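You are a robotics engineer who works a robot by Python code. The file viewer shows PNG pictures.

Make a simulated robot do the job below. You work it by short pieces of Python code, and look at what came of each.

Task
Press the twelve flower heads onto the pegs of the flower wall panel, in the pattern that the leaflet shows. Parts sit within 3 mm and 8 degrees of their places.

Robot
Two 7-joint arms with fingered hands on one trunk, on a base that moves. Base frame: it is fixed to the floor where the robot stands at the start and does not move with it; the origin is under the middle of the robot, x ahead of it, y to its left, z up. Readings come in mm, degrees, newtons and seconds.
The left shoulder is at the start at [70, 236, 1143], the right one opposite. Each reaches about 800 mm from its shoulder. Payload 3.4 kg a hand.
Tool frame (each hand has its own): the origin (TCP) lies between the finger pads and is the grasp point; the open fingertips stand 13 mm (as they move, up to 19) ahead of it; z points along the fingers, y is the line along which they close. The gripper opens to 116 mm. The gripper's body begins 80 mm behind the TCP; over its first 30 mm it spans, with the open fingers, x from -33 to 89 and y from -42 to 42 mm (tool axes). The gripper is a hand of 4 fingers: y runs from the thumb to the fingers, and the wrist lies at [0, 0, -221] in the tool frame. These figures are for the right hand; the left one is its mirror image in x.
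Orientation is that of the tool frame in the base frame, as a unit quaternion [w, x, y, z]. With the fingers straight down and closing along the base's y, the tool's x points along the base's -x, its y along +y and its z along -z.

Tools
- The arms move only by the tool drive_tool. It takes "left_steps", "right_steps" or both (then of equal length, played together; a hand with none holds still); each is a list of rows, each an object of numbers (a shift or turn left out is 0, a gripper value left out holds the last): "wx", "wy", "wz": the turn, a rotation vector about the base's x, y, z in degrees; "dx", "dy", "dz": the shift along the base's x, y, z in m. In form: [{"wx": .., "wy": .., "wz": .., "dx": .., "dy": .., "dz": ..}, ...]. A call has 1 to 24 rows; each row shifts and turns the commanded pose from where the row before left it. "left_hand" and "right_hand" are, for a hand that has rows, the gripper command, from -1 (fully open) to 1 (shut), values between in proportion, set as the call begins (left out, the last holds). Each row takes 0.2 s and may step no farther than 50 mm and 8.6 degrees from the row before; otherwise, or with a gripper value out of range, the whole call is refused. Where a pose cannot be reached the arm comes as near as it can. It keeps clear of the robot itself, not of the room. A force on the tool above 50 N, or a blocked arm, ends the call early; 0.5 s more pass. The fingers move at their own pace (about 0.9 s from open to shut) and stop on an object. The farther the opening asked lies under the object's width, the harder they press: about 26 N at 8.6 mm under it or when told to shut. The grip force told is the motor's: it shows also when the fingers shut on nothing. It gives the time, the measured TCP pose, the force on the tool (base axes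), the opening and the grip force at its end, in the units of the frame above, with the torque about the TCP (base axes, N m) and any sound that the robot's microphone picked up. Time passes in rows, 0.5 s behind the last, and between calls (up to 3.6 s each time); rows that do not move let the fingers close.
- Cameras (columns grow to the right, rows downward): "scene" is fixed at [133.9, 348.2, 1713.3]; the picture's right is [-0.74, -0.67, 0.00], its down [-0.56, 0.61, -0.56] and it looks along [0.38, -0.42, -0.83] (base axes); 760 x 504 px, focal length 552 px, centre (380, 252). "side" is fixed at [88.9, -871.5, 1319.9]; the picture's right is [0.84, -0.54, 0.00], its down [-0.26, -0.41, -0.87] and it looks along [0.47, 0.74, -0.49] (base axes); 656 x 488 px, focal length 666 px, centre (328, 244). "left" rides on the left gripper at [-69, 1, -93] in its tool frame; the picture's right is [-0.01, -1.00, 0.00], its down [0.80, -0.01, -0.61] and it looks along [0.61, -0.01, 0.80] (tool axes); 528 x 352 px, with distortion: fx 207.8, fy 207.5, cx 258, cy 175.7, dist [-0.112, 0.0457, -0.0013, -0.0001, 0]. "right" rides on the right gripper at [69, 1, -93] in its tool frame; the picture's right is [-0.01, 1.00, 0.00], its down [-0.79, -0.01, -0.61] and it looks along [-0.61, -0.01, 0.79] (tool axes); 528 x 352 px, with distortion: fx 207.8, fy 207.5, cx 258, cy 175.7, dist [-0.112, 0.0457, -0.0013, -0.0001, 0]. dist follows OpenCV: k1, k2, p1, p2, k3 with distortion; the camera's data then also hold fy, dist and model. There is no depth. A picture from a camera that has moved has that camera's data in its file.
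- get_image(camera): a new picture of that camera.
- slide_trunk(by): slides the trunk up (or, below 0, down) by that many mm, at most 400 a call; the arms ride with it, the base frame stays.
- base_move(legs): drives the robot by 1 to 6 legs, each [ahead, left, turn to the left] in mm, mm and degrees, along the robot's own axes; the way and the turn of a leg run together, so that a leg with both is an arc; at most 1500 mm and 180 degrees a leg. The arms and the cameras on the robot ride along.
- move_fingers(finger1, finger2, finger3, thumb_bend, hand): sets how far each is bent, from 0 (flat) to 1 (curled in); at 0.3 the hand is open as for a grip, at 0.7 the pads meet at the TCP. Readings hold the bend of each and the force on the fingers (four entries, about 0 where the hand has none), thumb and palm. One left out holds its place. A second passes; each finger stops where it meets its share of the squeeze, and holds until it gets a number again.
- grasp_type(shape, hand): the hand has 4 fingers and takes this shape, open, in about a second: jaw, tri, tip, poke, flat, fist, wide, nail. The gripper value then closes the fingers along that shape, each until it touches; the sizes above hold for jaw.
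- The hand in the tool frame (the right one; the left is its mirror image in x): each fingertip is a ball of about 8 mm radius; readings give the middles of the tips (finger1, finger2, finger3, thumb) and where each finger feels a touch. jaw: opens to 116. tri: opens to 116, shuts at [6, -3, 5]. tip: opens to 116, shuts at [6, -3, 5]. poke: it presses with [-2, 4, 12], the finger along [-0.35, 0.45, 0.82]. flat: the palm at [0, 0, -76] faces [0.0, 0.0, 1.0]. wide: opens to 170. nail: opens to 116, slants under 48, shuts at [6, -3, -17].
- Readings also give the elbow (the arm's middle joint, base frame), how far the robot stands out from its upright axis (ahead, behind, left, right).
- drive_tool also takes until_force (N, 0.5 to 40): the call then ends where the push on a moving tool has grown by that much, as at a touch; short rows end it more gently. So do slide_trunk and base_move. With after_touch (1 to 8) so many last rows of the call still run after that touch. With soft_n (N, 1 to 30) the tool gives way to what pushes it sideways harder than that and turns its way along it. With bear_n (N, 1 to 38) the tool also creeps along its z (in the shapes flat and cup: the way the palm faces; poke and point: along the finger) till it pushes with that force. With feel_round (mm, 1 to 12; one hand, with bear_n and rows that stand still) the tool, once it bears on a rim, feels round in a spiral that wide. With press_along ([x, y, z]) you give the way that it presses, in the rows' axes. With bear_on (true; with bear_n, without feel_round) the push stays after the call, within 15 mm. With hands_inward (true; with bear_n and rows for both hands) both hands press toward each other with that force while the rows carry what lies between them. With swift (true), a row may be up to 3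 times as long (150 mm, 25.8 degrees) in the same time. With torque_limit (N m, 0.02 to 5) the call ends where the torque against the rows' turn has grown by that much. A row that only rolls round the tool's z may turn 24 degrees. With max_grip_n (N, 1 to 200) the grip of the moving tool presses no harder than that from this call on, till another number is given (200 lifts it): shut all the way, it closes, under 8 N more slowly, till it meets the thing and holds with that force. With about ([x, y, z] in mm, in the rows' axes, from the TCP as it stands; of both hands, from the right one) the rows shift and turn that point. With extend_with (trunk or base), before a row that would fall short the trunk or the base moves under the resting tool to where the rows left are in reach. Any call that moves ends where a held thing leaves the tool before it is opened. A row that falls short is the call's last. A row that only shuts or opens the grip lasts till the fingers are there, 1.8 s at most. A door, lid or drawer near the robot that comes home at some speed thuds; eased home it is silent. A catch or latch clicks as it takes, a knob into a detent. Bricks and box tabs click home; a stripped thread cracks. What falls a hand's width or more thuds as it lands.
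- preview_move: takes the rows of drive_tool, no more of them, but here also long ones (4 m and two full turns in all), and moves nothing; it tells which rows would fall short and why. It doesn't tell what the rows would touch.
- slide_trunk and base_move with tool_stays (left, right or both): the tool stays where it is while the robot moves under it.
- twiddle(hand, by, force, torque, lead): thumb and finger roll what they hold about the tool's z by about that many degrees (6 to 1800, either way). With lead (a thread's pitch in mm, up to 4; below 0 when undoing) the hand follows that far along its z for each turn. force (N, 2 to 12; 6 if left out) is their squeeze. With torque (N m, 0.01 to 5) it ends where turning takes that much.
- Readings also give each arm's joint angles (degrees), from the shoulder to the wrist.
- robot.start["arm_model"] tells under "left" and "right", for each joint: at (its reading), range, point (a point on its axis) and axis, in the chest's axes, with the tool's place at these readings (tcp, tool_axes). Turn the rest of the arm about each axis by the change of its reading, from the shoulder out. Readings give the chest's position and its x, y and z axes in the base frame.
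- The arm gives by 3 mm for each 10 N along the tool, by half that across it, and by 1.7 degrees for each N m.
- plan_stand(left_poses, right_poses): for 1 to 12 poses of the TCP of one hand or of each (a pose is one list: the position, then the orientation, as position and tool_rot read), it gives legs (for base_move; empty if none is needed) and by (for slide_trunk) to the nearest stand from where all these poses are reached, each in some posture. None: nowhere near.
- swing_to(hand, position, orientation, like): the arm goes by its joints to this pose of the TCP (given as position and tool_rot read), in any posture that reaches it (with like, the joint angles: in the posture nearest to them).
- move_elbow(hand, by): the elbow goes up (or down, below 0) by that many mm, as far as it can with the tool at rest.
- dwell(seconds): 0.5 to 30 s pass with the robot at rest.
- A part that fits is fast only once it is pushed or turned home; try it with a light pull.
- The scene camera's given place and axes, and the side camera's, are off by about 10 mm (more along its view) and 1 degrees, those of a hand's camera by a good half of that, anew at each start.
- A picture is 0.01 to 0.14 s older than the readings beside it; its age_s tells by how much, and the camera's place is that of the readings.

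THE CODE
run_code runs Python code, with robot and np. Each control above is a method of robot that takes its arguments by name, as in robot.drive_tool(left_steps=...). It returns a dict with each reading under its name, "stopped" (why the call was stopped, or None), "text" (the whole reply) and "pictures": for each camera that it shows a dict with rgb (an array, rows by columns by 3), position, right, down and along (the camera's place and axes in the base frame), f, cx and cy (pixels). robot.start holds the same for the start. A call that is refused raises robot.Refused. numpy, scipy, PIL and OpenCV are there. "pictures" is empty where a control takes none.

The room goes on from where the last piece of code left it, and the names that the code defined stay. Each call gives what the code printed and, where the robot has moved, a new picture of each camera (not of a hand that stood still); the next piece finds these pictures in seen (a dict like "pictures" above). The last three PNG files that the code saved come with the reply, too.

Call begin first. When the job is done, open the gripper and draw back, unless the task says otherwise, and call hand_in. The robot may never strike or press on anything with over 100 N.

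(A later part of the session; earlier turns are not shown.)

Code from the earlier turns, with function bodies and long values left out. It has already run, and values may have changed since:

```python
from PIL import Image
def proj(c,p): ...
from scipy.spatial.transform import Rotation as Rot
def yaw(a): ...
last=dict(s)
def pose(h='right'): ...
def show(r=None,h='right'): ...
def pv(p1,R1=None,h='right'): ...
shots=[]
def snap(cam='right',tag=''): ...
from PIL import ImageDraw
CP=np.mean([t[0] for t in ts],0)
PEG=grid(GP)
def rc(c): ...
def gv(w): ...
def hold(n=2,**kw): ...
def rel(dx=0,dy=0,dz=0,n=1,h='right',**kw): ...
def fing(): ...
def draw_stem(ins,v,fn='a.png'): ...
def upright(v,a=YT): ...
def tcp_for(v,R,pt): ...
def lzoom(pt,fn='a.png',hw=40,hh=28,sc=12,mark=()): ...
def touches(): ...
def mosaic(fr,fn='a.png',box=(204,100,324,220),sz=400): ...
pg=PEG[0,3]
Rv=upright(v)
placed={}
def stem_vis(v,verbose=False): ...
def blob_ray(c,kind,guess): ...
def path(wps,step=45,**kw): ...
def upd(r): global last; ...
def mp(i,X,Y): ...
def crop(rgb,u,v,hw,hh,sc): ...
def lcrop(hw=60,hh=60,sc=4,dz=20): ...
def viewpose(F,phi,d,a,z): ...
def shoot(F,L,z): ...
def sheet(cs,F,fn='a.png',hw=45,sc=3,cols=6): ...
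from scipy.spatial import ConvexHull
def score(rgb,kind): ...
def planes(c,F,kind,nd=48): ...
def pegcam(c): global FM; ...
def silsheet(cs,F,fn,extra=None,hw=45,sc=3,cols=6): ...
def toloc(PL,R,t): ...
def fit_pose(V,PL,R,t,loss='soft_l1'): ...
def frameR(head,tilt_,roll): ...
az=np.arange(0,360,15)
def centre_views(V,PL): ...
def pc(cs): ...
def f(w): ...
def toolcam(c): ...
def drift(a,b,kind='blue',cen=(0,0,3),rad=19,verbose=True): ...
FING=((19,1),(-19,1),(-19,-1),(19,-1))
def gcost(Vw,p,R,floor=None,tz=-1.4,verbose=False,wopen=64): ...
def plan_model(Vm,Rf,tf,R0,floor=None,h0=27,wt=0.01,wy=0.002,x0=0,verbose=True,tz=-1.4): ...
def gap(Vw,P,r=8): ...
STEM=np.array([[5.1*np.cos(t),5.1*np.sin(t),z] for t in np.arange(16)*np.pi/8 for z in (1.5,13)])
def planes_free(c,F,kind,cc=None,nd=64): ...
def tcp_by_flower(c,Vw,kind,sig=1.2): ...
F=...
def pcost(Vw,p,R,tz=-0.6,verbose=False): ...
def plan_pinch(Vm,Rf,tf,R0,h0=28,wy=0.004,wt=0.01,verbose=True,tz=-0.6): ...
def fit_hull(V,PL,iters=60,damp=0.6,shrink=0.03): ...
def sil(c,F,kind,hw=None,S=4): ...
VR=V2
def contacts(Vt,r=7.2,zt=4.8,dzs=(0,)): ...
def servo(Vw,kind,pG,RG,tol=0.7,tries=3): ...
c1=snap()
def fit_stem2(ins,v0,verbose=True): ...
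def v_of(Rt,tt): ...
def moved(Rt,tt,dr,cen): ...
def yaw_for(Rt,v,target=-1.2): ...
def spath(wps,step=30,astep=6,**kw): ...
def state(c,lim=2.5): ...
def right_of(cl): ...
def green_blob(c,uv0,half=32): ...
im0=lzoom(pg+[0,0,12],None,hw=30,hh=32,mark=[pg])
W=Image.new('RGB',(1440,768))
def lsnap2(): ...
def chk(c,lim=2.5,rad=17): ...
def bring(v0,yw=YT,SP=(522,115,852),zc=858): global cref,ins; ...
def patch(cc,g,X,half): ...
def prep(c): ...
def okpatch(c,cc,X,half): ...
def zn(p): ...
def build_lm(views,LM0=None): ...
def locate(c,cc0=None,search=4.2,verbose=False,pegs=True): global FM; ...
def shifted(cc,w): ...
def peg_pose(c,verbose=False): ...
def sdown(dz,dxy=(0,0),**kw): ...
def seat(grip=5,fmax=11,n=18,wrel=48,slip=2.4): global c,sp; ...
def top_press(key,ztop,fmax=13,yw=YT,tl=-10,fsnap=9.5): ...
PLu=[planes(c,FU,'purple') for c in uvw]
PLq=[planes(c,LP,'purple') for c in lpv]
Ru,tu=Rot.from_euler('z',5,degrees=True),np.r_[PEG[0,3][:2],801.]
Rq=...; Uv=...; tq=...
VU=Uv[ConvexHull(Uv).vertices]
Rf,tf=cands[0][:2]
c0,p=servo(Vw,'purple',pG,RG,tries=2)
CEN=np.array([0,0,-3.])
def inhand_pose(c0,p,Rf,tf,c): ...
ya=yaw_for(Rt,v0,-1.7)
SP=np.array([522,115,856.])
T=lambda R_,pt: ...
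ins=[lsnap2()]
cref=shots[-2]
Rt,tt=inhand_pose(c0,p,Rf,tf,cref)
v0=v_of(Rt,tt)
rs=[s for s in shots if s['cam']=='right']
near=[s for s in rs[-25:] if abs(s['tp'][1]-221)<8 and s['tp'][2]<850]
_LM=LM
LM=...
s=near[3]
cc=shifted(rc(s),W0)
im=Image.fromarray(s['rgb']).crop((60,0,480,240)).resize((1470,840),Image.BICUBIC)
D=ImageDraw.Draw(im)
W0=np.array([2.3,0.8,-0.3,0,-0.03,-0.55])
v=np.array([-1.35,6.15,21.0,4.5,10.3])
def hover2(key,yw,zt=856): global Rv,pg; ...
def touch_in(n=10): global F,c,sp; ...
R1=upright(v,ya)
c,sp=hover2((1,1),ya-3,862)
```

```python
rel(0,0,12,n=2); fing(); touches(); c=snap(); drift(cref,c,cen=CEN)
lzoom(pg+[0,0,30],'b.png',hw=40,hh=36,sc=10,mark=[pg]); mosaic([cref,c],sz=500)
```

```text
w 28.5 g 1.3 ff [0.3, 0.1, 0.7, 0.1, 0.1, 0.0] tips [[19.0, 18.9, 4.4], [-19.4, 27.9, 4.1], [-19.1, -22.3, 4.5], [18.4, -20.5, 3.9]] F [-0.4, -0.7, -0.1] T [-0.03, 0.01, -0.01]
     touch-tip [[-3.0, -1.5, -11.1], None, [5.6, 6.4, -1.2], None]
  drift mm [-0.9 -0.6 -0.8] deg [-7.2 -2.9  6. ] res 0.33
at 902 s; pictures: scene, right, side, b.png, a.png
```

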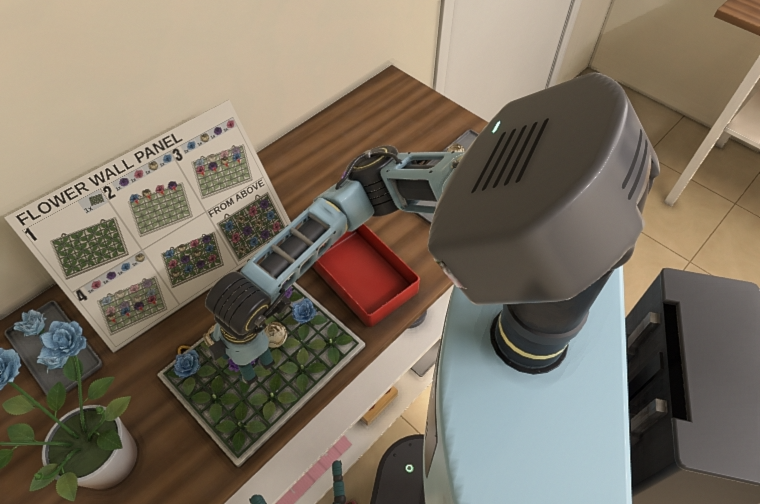

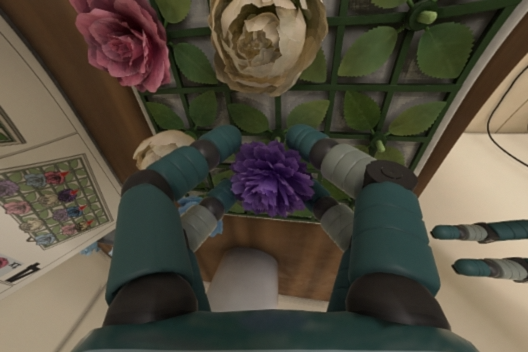

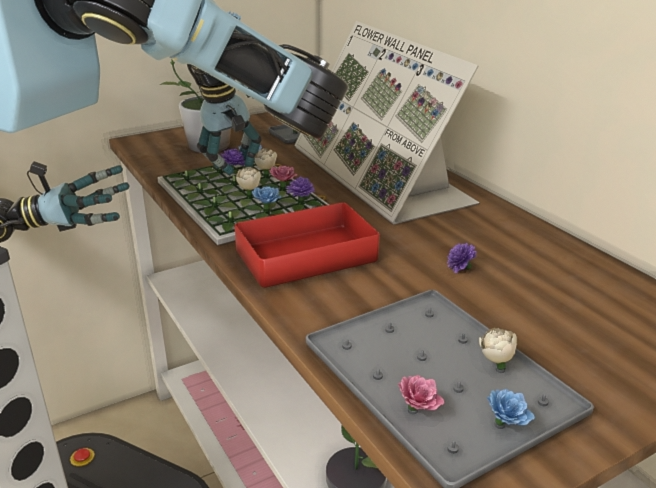

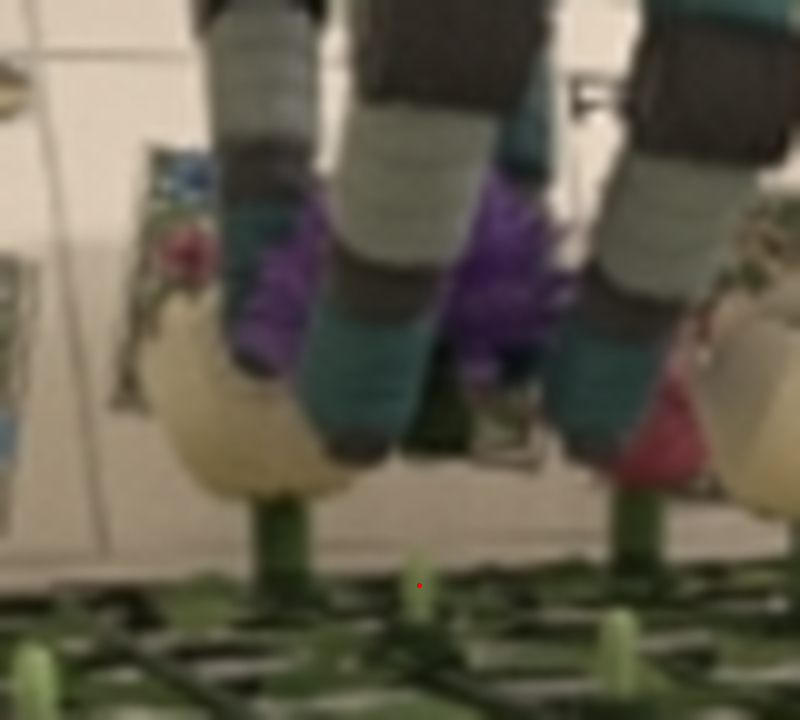

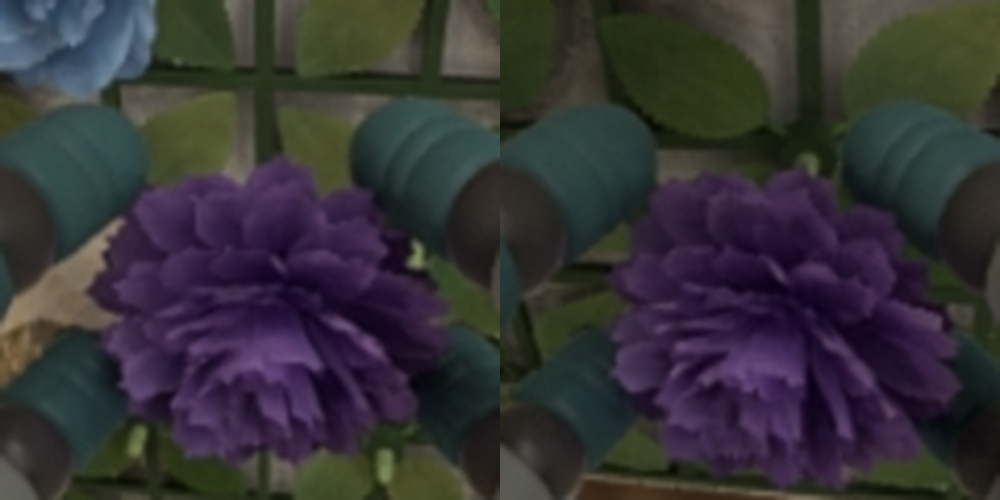

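```python
p,R=pose()
spath([([p[0]-25,p[1]+25,p[2]+2],R),([532,262,842],yaw(45)),([532,262,836],yaw(0))],step=12,astep=5); fing(); touches(); c=snap(); c1=c
print(peg_pose(c,True)[0]); im0=lzoom([534,262,815],None,hw=40,hh=36,sc=9)
for it in range(12):
    p_=peg_pose(c)[0]
    if p_[2]<815.5: break
    upd(robot.drive_tool(right_steps=[dict(dz=-min(0.005,(p_[2]-814.5)/1000)),{},{}])); c=snap(); dr=drift(c1,c,cen=CEN,verbose=False); F=np.array(last['right_mean force']); print(p_.round(1),F.round(1),dr.round(1))
    if F[2]>1.2 or np.linalg.norm(dr[:3])>2.5: break
W=Image.new('RGB',(1440,648)); W.paste(im0,(0,0)); W.paste(lzoom([534,262,815],None,hw=40,hh=36,sc=9),(720,0)); W.save('a.png')
```

```text
ading: [125.7, 73.4, 30.2]
stands out: [494.0, 263.0, 482.0, 385.0]
chest position: [132.3, 71.4, 1208.2]
chest axes: [[0.8646, 0.5025, -0.0016], [-0.5025, 0.8646, -0.0004], [0.0012, 0.0011, 1.0]]
stopped in row 7 (right hand): the held thing left the tool; the commanded pose is now the measured one
Traceback (most recent call last):
  File "code146", line 2, in <module>
    spath([([p[0]-25,p[1]+25,p[2]+2],R),([532,262,842],yaw(45)),([532,262,836],yaw(0))],step=12,astep=5); fing(); touches(); c=snap(); c1=c
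    ~~~~~^^^^^^^^^^^^^^^^^^^^^^^^^^^^^^^^^^^^^^^^^^^^^^^^^^^^^^^^^^^^^^^^^^^^^^^^^^^^^^^^^^^^^^^^^^^^^^^
  File "code121", line 41, in spath
    if last['stopped']: print(last['text'][-300:]); raise RuntimeError('stopped')
                                                    ^^^^^^^^^^^^^^^^^^^^^^^^^^^^^
RuntimeError: stopped
at 904 s; pictures: scene, right, side
```

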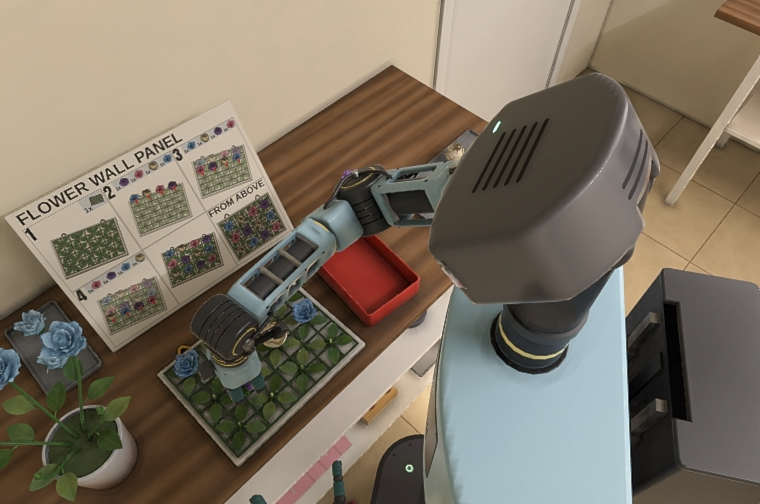

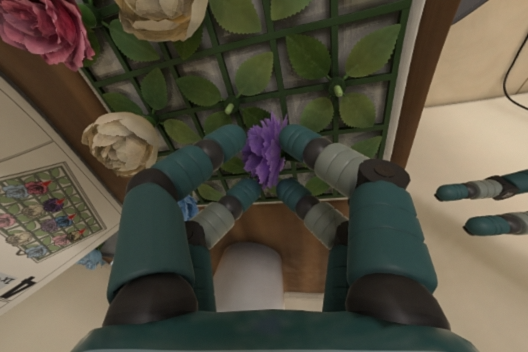

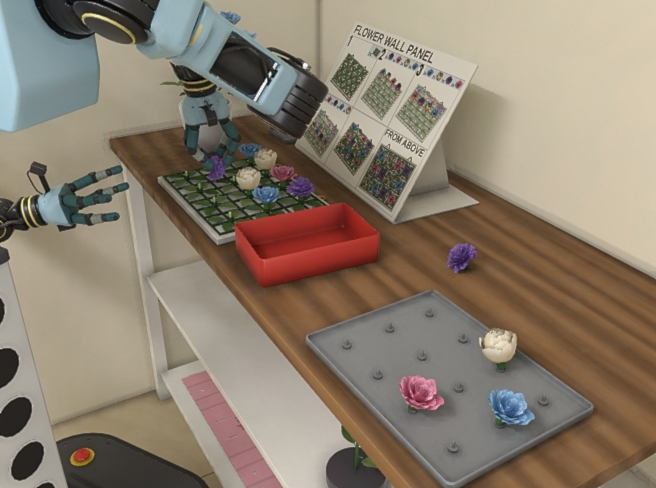

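```python
rel(0,0,45,n=4); hold(2,right_hand=-1)
LU=np.array([535,252,812.])
c=snap(); cc=locate(c,verbose=True)[0]; r=blob_ray(cc,'purple',LU); print(r)
if r is not None: LU=r[0]+r[1]*(814-r[0][2])/r[1][2]
print(LU)
uv2=shoot(LU,[(90,130,90),(90,50,90),(150,90,150),(185,110,160),(45,80,45),(5,70,12)],888)
for c in uv2: c['cc']=locate(c,verbose=True)[0]
PL3=[planes(c,LU,'purple') for c in uv2]
def search_pose(Vm,PL,F,heads,tl,step=20):
    cands=[]
    for hd in heads:
        for roll in range(0,360,step):
            R=frameR(hd,tl,roll); cands.append(fit_pose(Vm,PL,R,F-R.apply([0,0,26])))
    cands.sort(key=lambda x:x[2]); out=[]
    for c_ in cands:
        if all((c_[0]*o[0].inv()).magnitude()>0.1 for o in out): out.append(c_)
    print([(round(c_[2],2),c_[0].as_euler('ZYZ',degrees=True).round(0).tolist()) for c_ in out[:4]]); return out[0]
Rf,tf,e=search_pose(VU,PL3,LU,(0,),42); print(tf,(Rf.apply(VU)+tf)[:,2].min(),(Rf.apply(STEM)+tf)[:,2].min())
silsheet(uv2,LU,'b.png',[(Rf.apply(VU)+tf,(255,0,0)),(Rf.apply(STEM)+tf,(255,255,255))])
```

```text
lm 22 pegs 3 w [2.49, 0.55, 0.0, 0.1, 0.04, -0.63] med 0.44
None
[535. 252. 812.]
   lm 25 pegs 3 w [2.42, 0.36, 0.18, 0.2, -0.13, -0.54] med 0.13
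   lm 15 pegs 4 w [2.88, 0.52, -0.11, 0.05, 0.01, -0.61] med 0.41
   lm 18 pegs 5 w [3.44, -1.58, 0.08, 0.04, -0.02, -0.59] med 0.39
   lm 5 pegs 1 w [4.09, -2.79, 0.39, -0.06, -0.02, -1.17] med 0.22
   lm 24 pegs 4 w [3.24, 0.51, 0.47, 0.1, -0.1, -0.59] med 0.52
   lm 20 pegs 4 w [2.14, 0.82, 0.19, 0.27, -0.24, -0.66] med 0.57
[(3.0, [37.0, 44.0, -114.0]), (3.07, [27.0, 45.0, -38.0]), (3.11, [29.0, 45.0, -28.0]), (3.13, [28.0, 46.0, 12.0])]
[560.5 239.6 796.2] 792.9201594156239 793.7819990068523
at 920 s; pictures: scene, right, side, b.png
```

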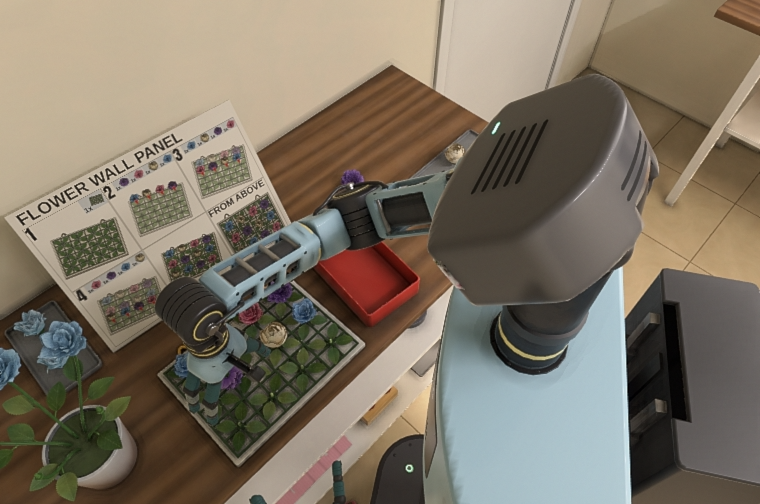

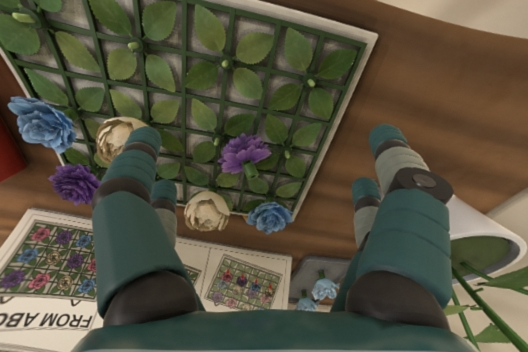

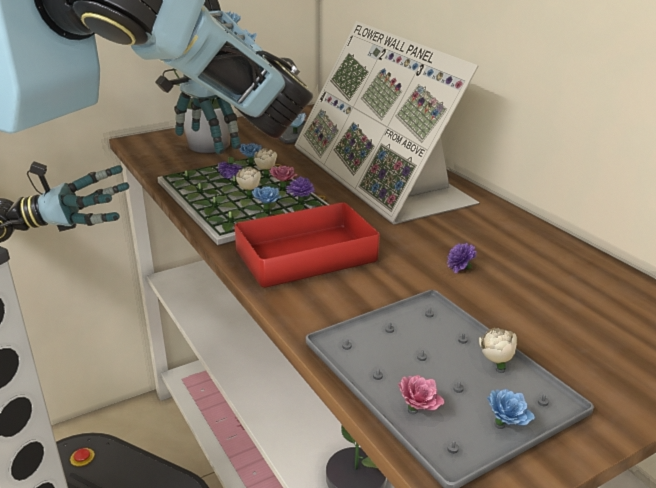

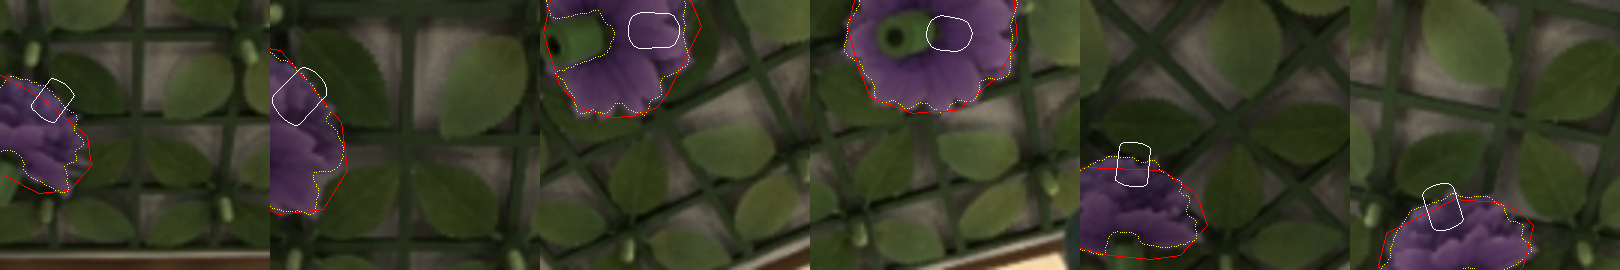

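```python
LU=np.array([576,250,815.])
PL3=[planes(c,LU,'purple') for c in uv2]
def search_pose(Vm,PL,F,heads,tl,step=20):
    cands=[]
    for hd in heads:
        for roll in range(0,360,step):
            R=frameR(hd,tl,roll); cands.append(fit_pose(Vm,PL,R,F-R.apply([0,0,26])))
    cands.sort(key=lambda x:x[2]); out=[]
    for c_ in cands:
        if all((c_[0]*o[0].inv()).magnitude()>0.1 for o in out): out.append(c_)
    print([(round(c_[2],2),c_[0].as_euler('ZYZ',degrees=True).round(0).tolist()) for c_ in out[:4]]); return out[0]
Rf,tf,e=search_pose(VU,PL3,LU,(195,),125); print(tf,Rf.apply([0,0,26])+tf,(Rf.apply(VU)+tf)[:,2].min(),(Rf.apply(STEM)+tf)[:,2].min())
silsheet(uv2,LU,'b.png',[(Rf.apply(VU)+tf,(255,0,0)),(Rf.apply(STEM)+tf,(255,255,255))],cols=3,sc=5,hw=50)
lzoom(LU,'a.png',hw=50,hh=30,sc=10);
```

```text
[(0.78, [-128.0, 140.0, -126.0]), (1.08, [-141.0, 144.0, 116.0]), (1.08, [-142.0, 136.0, -9.0]), (1.11, [-137.0, 143.0, -169.0])]
[583.8 259.4 831.7] [573.6 246.3 811.7] 794.4880612018234 818.4803206193593
at 920 s; pictures: b.png, a.png
```

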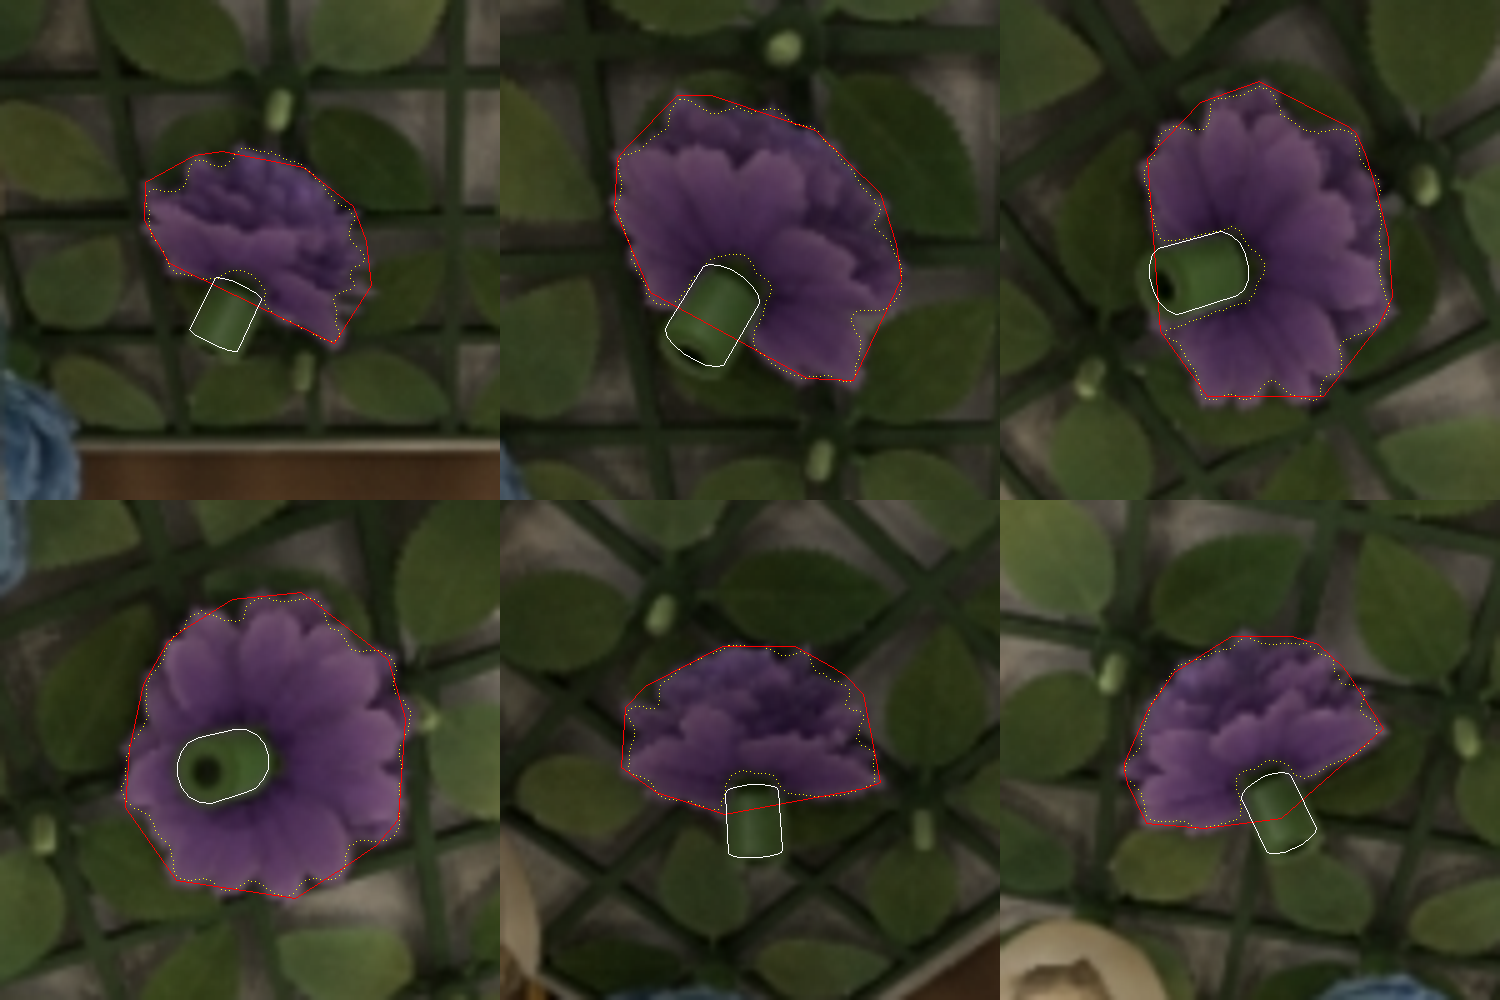

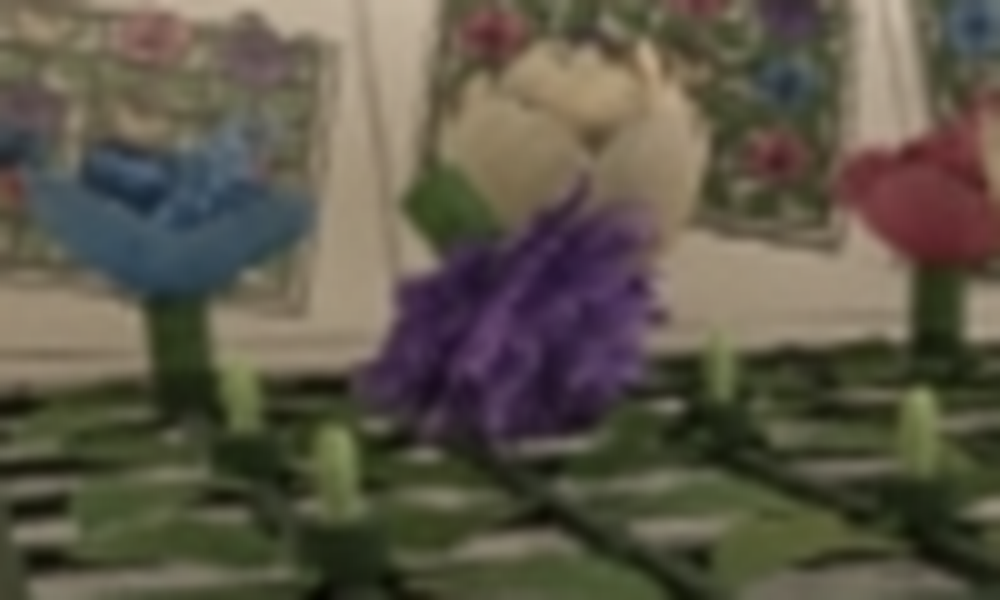

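```python
for it in range(4):
    Uv,res=fit_hull(Uv,centre_views(Uv,toloc(PLu,Ru,tu)+toloc(PLq,Rq,tq)+toloc(PL3,Rf,tf)),25); Rf,tf,e=fit_pose(Uv,PL3,Rf,tf); Rq,tq,e2=fit_pose(Uv,PLq,Rq,tq)
VU=Uv[ConvexHull(Uv).vertices]; print(res.std(),e,e2,Rf.as_euler('ZYZ',degrees=True),tf,(Rf.apply(VU)+tf)[:,2].min())
print([(int(a_),VU[(VU@[np.cos(np.radians(a_)),np.sin(np.radians(a_)),0]).argmax()].round(0).tolist()) for a_ in az])
def finger_pts(ys):
    """spheres (centre in tool frame, radius) along the four fingers for tip half-openings ys"""
    P=[];r=[]
    for (x,s),y in zip(FING,ys):
        sl=np.radians(np.interp(y,[7,13,23,36,66],[36,34,28,22,8]))
        for t in np.arange(0,61,6.): P.append([x,s*(y+t*np.sin(sl)),4.8-t*np.cos(sl)]); r.append(8.3+t*0.06)
        k0=np.array(P[-1])
        for t in np.linspace(0.2,1,5): P.append(k0+(np.array([x,s*30,-95])-k0)*t); r.append(12.5)
    return np.array(P),np.array(r)
CREAM=np.array([[r_*np.cos(t),r_*np.sin(t),z_] for r_,z_ in ((10,14),(19,22),(23.5,36),(23,44),(16,53)) for t in np.arange(16)*np.pi/8])
def placed_hulls(skip=()):
    return {key:{'cream':CREAM,'purple':VU}.get(kd,VR)+np.r_[PEG[key][:2],801.] for key,kd in placed.items() if key not in skip}
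def clearance(p,R,ys,extra={},skip=(),floor=796.4,verbose=True):
    P,r=finger_pts(ys); Pw=R.apply(P)+p; out={}
    for key,Vw_ in {**placed_hulls(skip),**extra}.items():
        if np.linalg.norm(Pw-Vw_.mean(0),axis=1).min()<60: out[key]=round(float((gap(Vw_,Pw,0)-r).min()),1)
    for i in range(3):
        for j in range(4):
            if (i,j) in placed or (i,j) in skip: continue
            d=np.c_[Pw[:,:2]-PEG[i,j][:2],np.maximum(Pw[:,2]-810,0)]; g=(np.linalg.norm(d,axis=1)-r-2).min()
            if g<12: out['peg',i,j]=round(float(g),1)
    out['floor']=round(float((Pw[:,2]-r).min()-floor),1)
    if verbose: print('  clear',out)
    return out
hd=Rf.as_euler('ZYZ',degrees=True)[0]+180; Vw=Rf.apply(VU)+tf; PS=Rf.apply([0,0,4.5])+tf; print(hd,PS)
def leanR(a,t): return Rot.from_euler('z',a,degrees=True)*Rot.from_euler('y',t,degrees=True)*yaw(0)
for t in (-10,-5,0,5):
    R=leanR(hd,t); p=PS-R.apply([-19,0,4.8]); print(t,end=' '); clearance(p,R,[20]*4,{'self':Vw}); clearance(p,R,[7,13,13,7],{'self':Vw})
for a_ in (160,180,210):
    R=leanR(a_,68); p=np.array([522,257,812.])-R.apply([-19,0,4.8]); print(a_,p); pv(p,R)
```

```text
0.4481853282269363 0.6311748170924153 0.747713437505764 [-128.7  140.1 -126.2] [584.  259.4 832. ] 794.7517239168104
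[(0, [25.0, -2.0, 21.0]), (15, [25.0, -2.0, 21.0]), (30, [19.0, 16.0, 13.0]), (45, [19.0, 16.0, 13.0]), (60, [4.0, 27.0, 17.0]), (75, [4.0, 27.0, 17.0]), (90, [4.0, 27.0, 17.0]), (105, [-5.0, 26.0, 20.0]), (120, [-16.0, 21.0, 23.0]), (135, [-16.0, 21.0, 23.0]), (150, [-23.0, 13.0, 24.0]), (165, [-23.0, 13.0, 24.0]), (180, [-25.0, 4.0, 21.0]), (195, [-25.0, -8.0, 25.0]), (210, [-22.0, -11.0, 24.0]), (225, [-22.0, -11.0, 24.0]), (240, [-13.0, -20.0, 18.0]), (255, [-1.0, -24.0, 22.0]), (270, [-1.0, -24.0, 22.0]), (285, [14.0, -20.0, 24.0]), (300, [14.0, -20.0, 24.0]), (315, [18.0, -16.0, 21.0]), (330, [18.0, -16.0, 21.0]), (345, [25.0, -2.0, 21.0])]
51.32612855484729 [582.2 257.1 828.5]
-10   clear {(0, 1): 4.6, (1, 2): 19.2, 'self': 0.6, ('peg', 1, 1): 4.0, 'floor': 17.2}
  clear {(0, 1): 8.0, (1, 2): 21.4, 'self': -1.2, ('peg', 1, 1): 2.7, 'floor': 17.2}
-5   clear {(0, 1): 4.3, (1, 2): 22.6, 'self': 0.6, ('peg', 1, 1): 6.8, 'floor': 20.5}
  clear {(0, 1): 7.6, 'self': -0.8, ('peg', 1, 1): 5.8, 'floor': 20.5}
0   clear {(0, 1): 4.1, 'self': 0.6, ('peg', 1, 1): 9.8, 'floor': 23.8}
  clear {(0, 1): 7.4, 'self': -0.4, ('peg', 1, 1): 9.0, 'floor': 23.8}
5   clear {(0, 1): 3.8, 'self': 0.6, 'floor': 23.8}
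  clear {(0, 1): 7.1, 'self': 0.3, 'floor': 23.8}
160 [524.5 256.1 831.4]
every row is in reach
right fingertips at the last pose, as now bent (base frame): [[511.0, 191.0, 850.0], [497.0, 196.0, 814.0], [543.0, 319.0, 814.0], [557.0, 315.0, 849.0]]
180 [524.7 257.  831.4]
every row is in reach
right fingertips at the last pose, as now bent (base frame): [[535.0, 191.0, 849.0], [521.0, 190.0, 814.0], [522.0, 322.0, 813.0], [536.0, 323.0, 849.0]]
210 [524.3 258.3 831.4]
right hand would fall short: row 8, 9, 10, 11, 12, 13, 14, 15, 16, 17, 18, 19, 20, 21, 22, 23 (row 8: joint 5, 7 at its end (1 is at the shoulder); short by 2.0 mm and 7.0 degrees; another posture of the arm reaches the last pose; with extend_with the robot looks for a place from which the rows are in reach)
right fingertips at the last pose, as now bent (base frame): [[567.0, 207.0, 849.0], [554.0, 200.0, 814.0], [489.0, 315.0, 813.0], [501.0, 322.0, 849.0]]
at 920 s; pictures: scene, side
```

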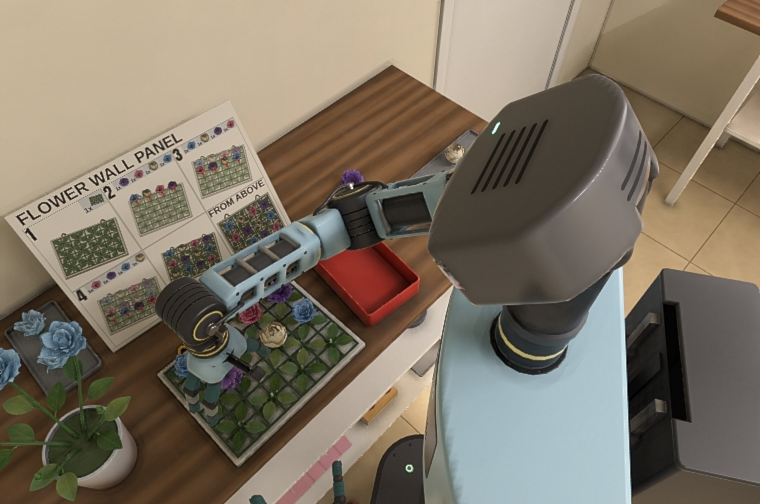

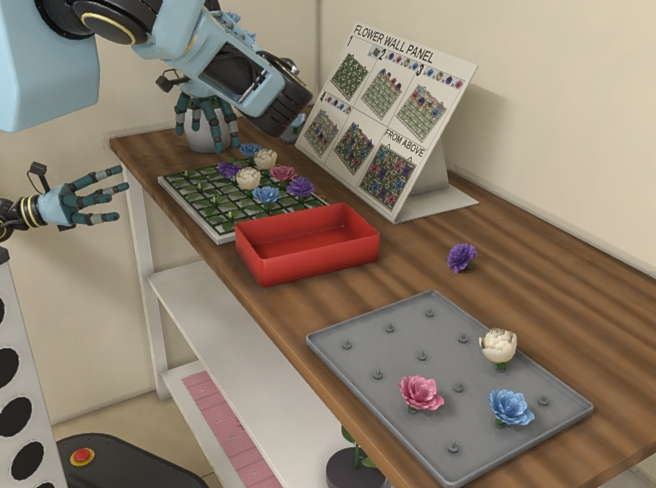

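```python
RG=leanR(hd,3); pG=PS-RG.apply([-19,0,4.8])
path([(pG+[-5,0,55],RG)],right_hand=gv(24),max_grip_n=2); hold(1)
def servo_panel(pG,RG,tol=0.7,tries=3):
    for it in range(tries+1):
        c=snap(); p,R_,n=peg_pose(c,it==0); er=pG-p; print('  err',er.round(1),n)
        if np.linalg.norm(er)<tol or it==tries: break
        if np.linalg.norm(er)>5:
            rel(*er,n=4,until_force=2.5)
            if last['stopped']: show(); raise RuntimeError('touch')
        else: rel(*(er*0.8))
    return c,p
c,p=servo_panel(pG+[0,0,20],RG,tol=1,tries=2); c0,p=servo_panel(pG,RG,tol=1,tries=2)
c0['cc']=locate(c0)[0]; c0.pop('sil',None); silsheet([c0],LU,'b.png',[(Vw,(255,0,0)),(Rf.apply(STEM)+tf,(255,255,255))],cols=1,sc=6,hw=60)
```

```text
lm 17 pegs 4 w [3.24, 0.21, 0.6, 0.04, -0.06, -0.58] med 0.5
  err [  2.   -0.5 -37.1] 21
  err [0.9 0.4 0.8] 21
  err [ 0.5 -0.3  0.4] 21
   lm 18 pegs 3 w [3.52, 0.09, 0.82, 0.03, -0.06, -0.54] med 0.63
  err [  0.5  -0.3 -19.5] 21
  err [-0.7  0.3 -1.1] 20
  err [-0.5 -0.1 -0.4] 20
at 926 s; pictures: scene, right, side, b.png
```

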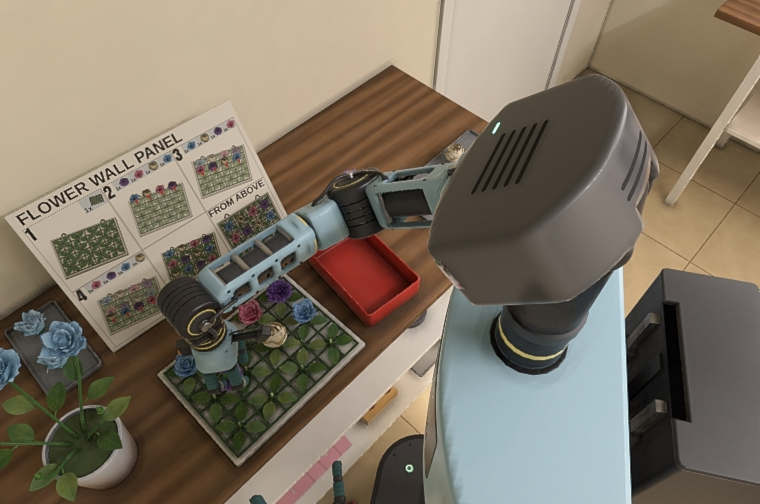

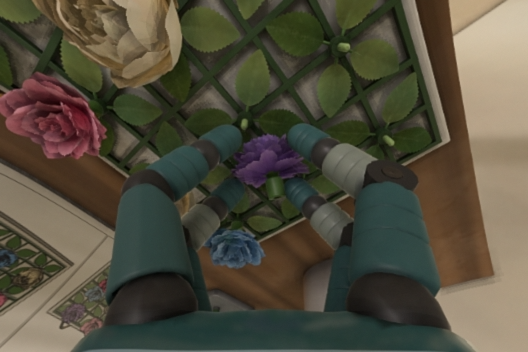

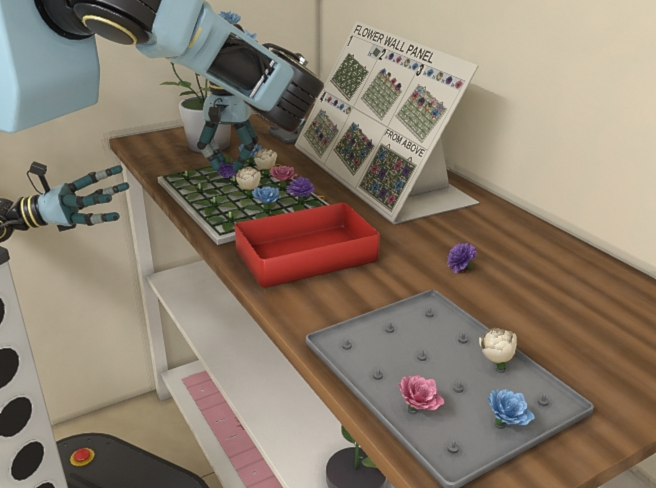

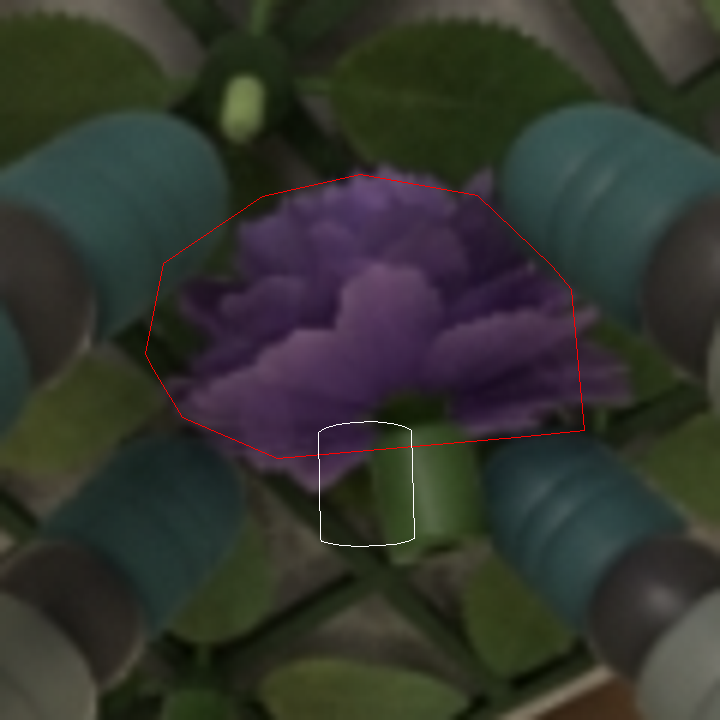

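```python
a_=Rf.apply([0,0,-1.]); rel(*(a_*1.2+[0,0,1.0])); hold(2); c1=snap(); print(peg_pose(c1)[0]-pG,last['right_finger forces'])
c1['cc']=locate(c1)[0]; silsheet([c0,c1],LU,'b.png',[(Vw,(255,0,0)),(Rf.apply(STEM)+tf,(255,255,255))],cols=2,sc=6,hw=60)
lzoom(LU+[0,0,10],'a.png',hw=40,hh=30,sc=10);
```

```text
[1.3 1.  1.8] [0.0, 0.1, 0.0, 0.0, 0.1, 0.0]
at 928 s; pictures: scene, side, b.png, a.png
```

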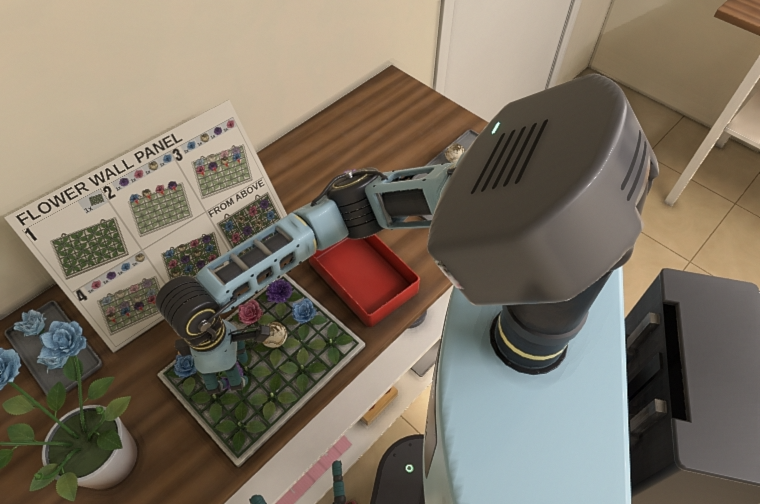

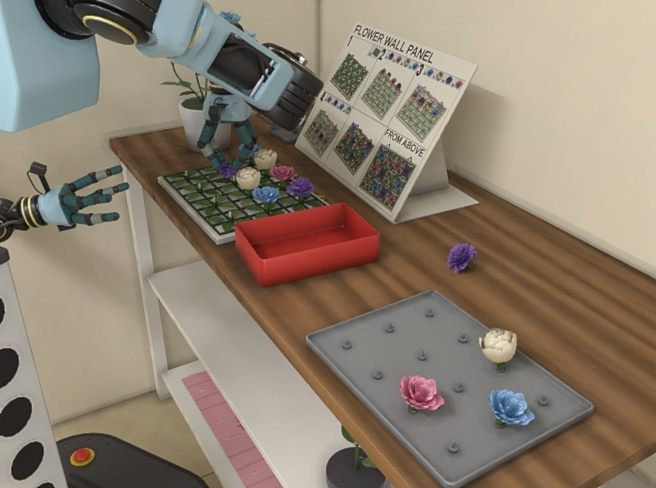

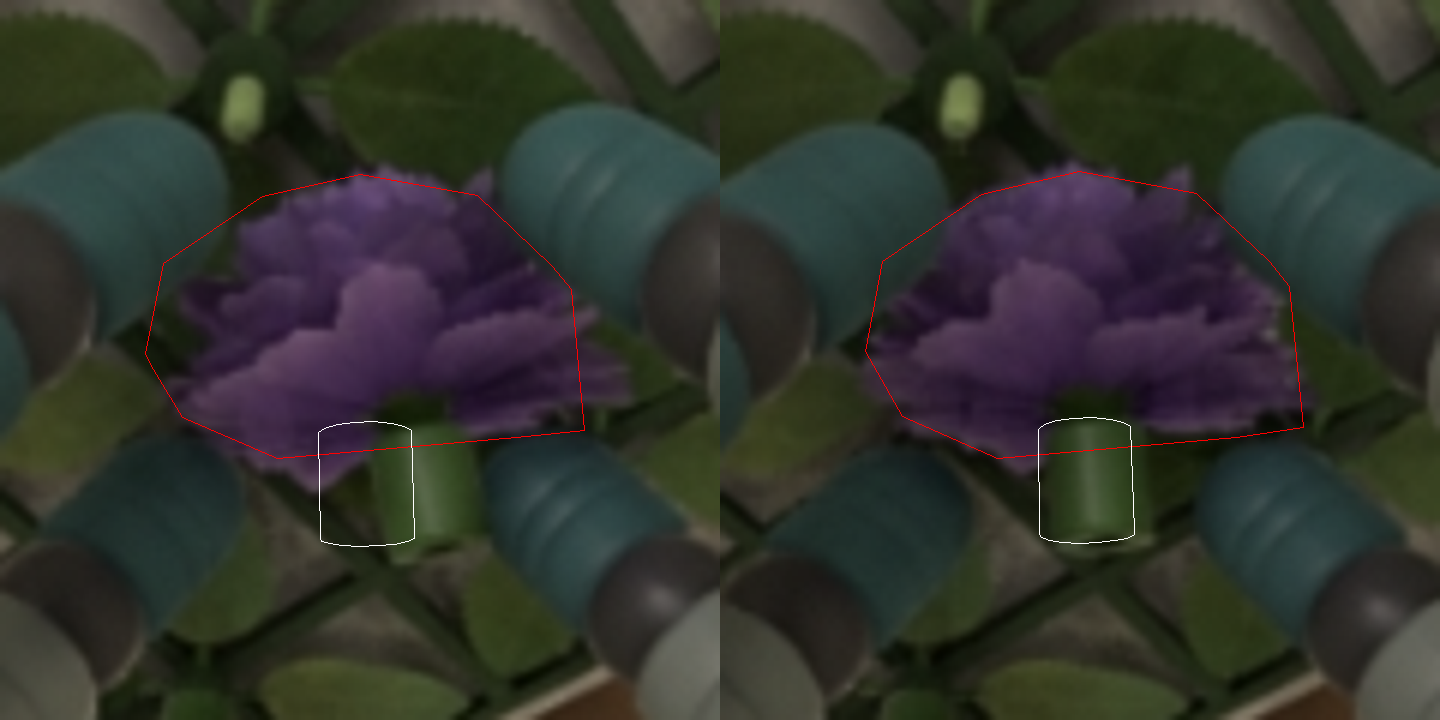

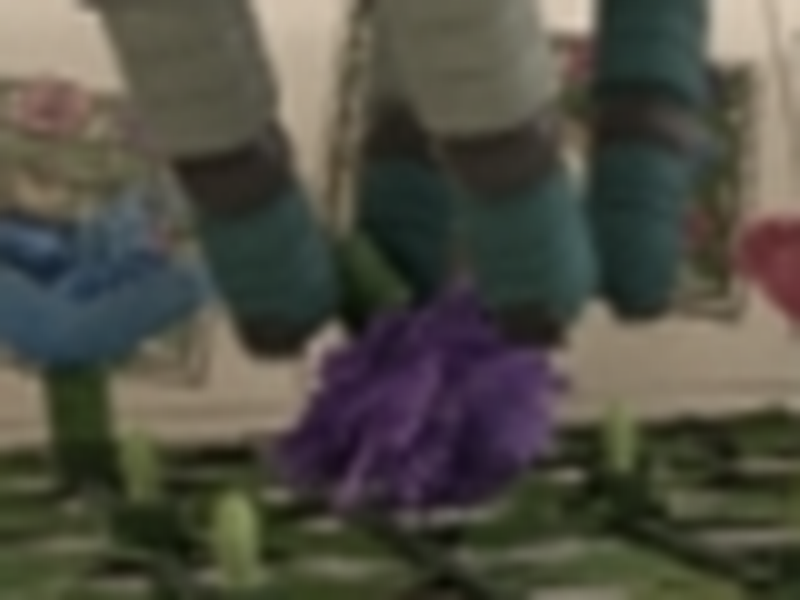

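```python
hold(2,right_hand=gv(15)); rel(*(-a_*2.0+[-0.4,-0.3,0])); hold(1); c0=snap(); p=peg_pose(c0)[0]; print(p-pG,(p-pG)@a_)
hold(1,right_hand=1,max_grip_n=2); fing(); touches(); hold(2); fing(); touches(); cg=snap()
rel(0,0,6,n=2); c1=snap(); fing(); touches(); mosaic([c0,cg,c1],sz=500,box=(204,110,324,230)); lzoom(LU+[0,0,10],'b.png',hw=40,hh=30,sc=10);
```

```text
[ 0.2 -0.5  0.9] 0.5621331415249127
w 2.8 g 2.2 ff [2.0, 5.2, 2.8, 0.0, 2.4, 0.0] tips [[19.3, 8.4, 4.7], [-19.2, 13.1, 5.8], [-18.8, -9.5, 5.5], [18.4, -10.1, 4.3]] F [-0.5, 0.5, 3.4] T [0.08, 0.02, 0.01]
     touch-tip [[-6.8, -3.7, 1.9], [2.9, -1.1, 4.4], [3.6, 4.6, 0.4], [-5.6, 3.4, 3.1]]
w 3.0 g 2.3 ff [2.0, 5.3, 2.9, 0.1, 2.4, 0.0] tips [[19.3, 8.4, 4.7], [-19.2, 13.1, 5.8], [-18.8, -9.5, 5.5], [19.4, -9.8, 4.9]] F [0.1, 1.0, 2.7] T [0.08, -0.01, -0.03]
     touch-tip [[-6.4, -3.4, 2.0], [2.9, -1.0, 4.7], [2.4, 3.4, 1.0], [-6.1, 2.3, 2.1]]
w 3.1 g 1.7 ff [1.8, 3.5, 3.0, 0.0, 1.7, 0.0] tips [[19.3, 8.2, 3.7], [-19.2, 13.1, 5.8], [-18.8, -9.5, 5.5], [19.4, -9.8, 4.9]] F [0.2, 0.1, 0.2] T [0.02, 0.01, 0.03]
     touch-tip [[-5.4, -3.2, 2.5], [1.2, -4.1, 0.8], [1.8, 4.3, -0.4], [-5.7, 4.2, 1.9]]
at 932 s; pictures: scene, right, side, a.png, b.png
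```

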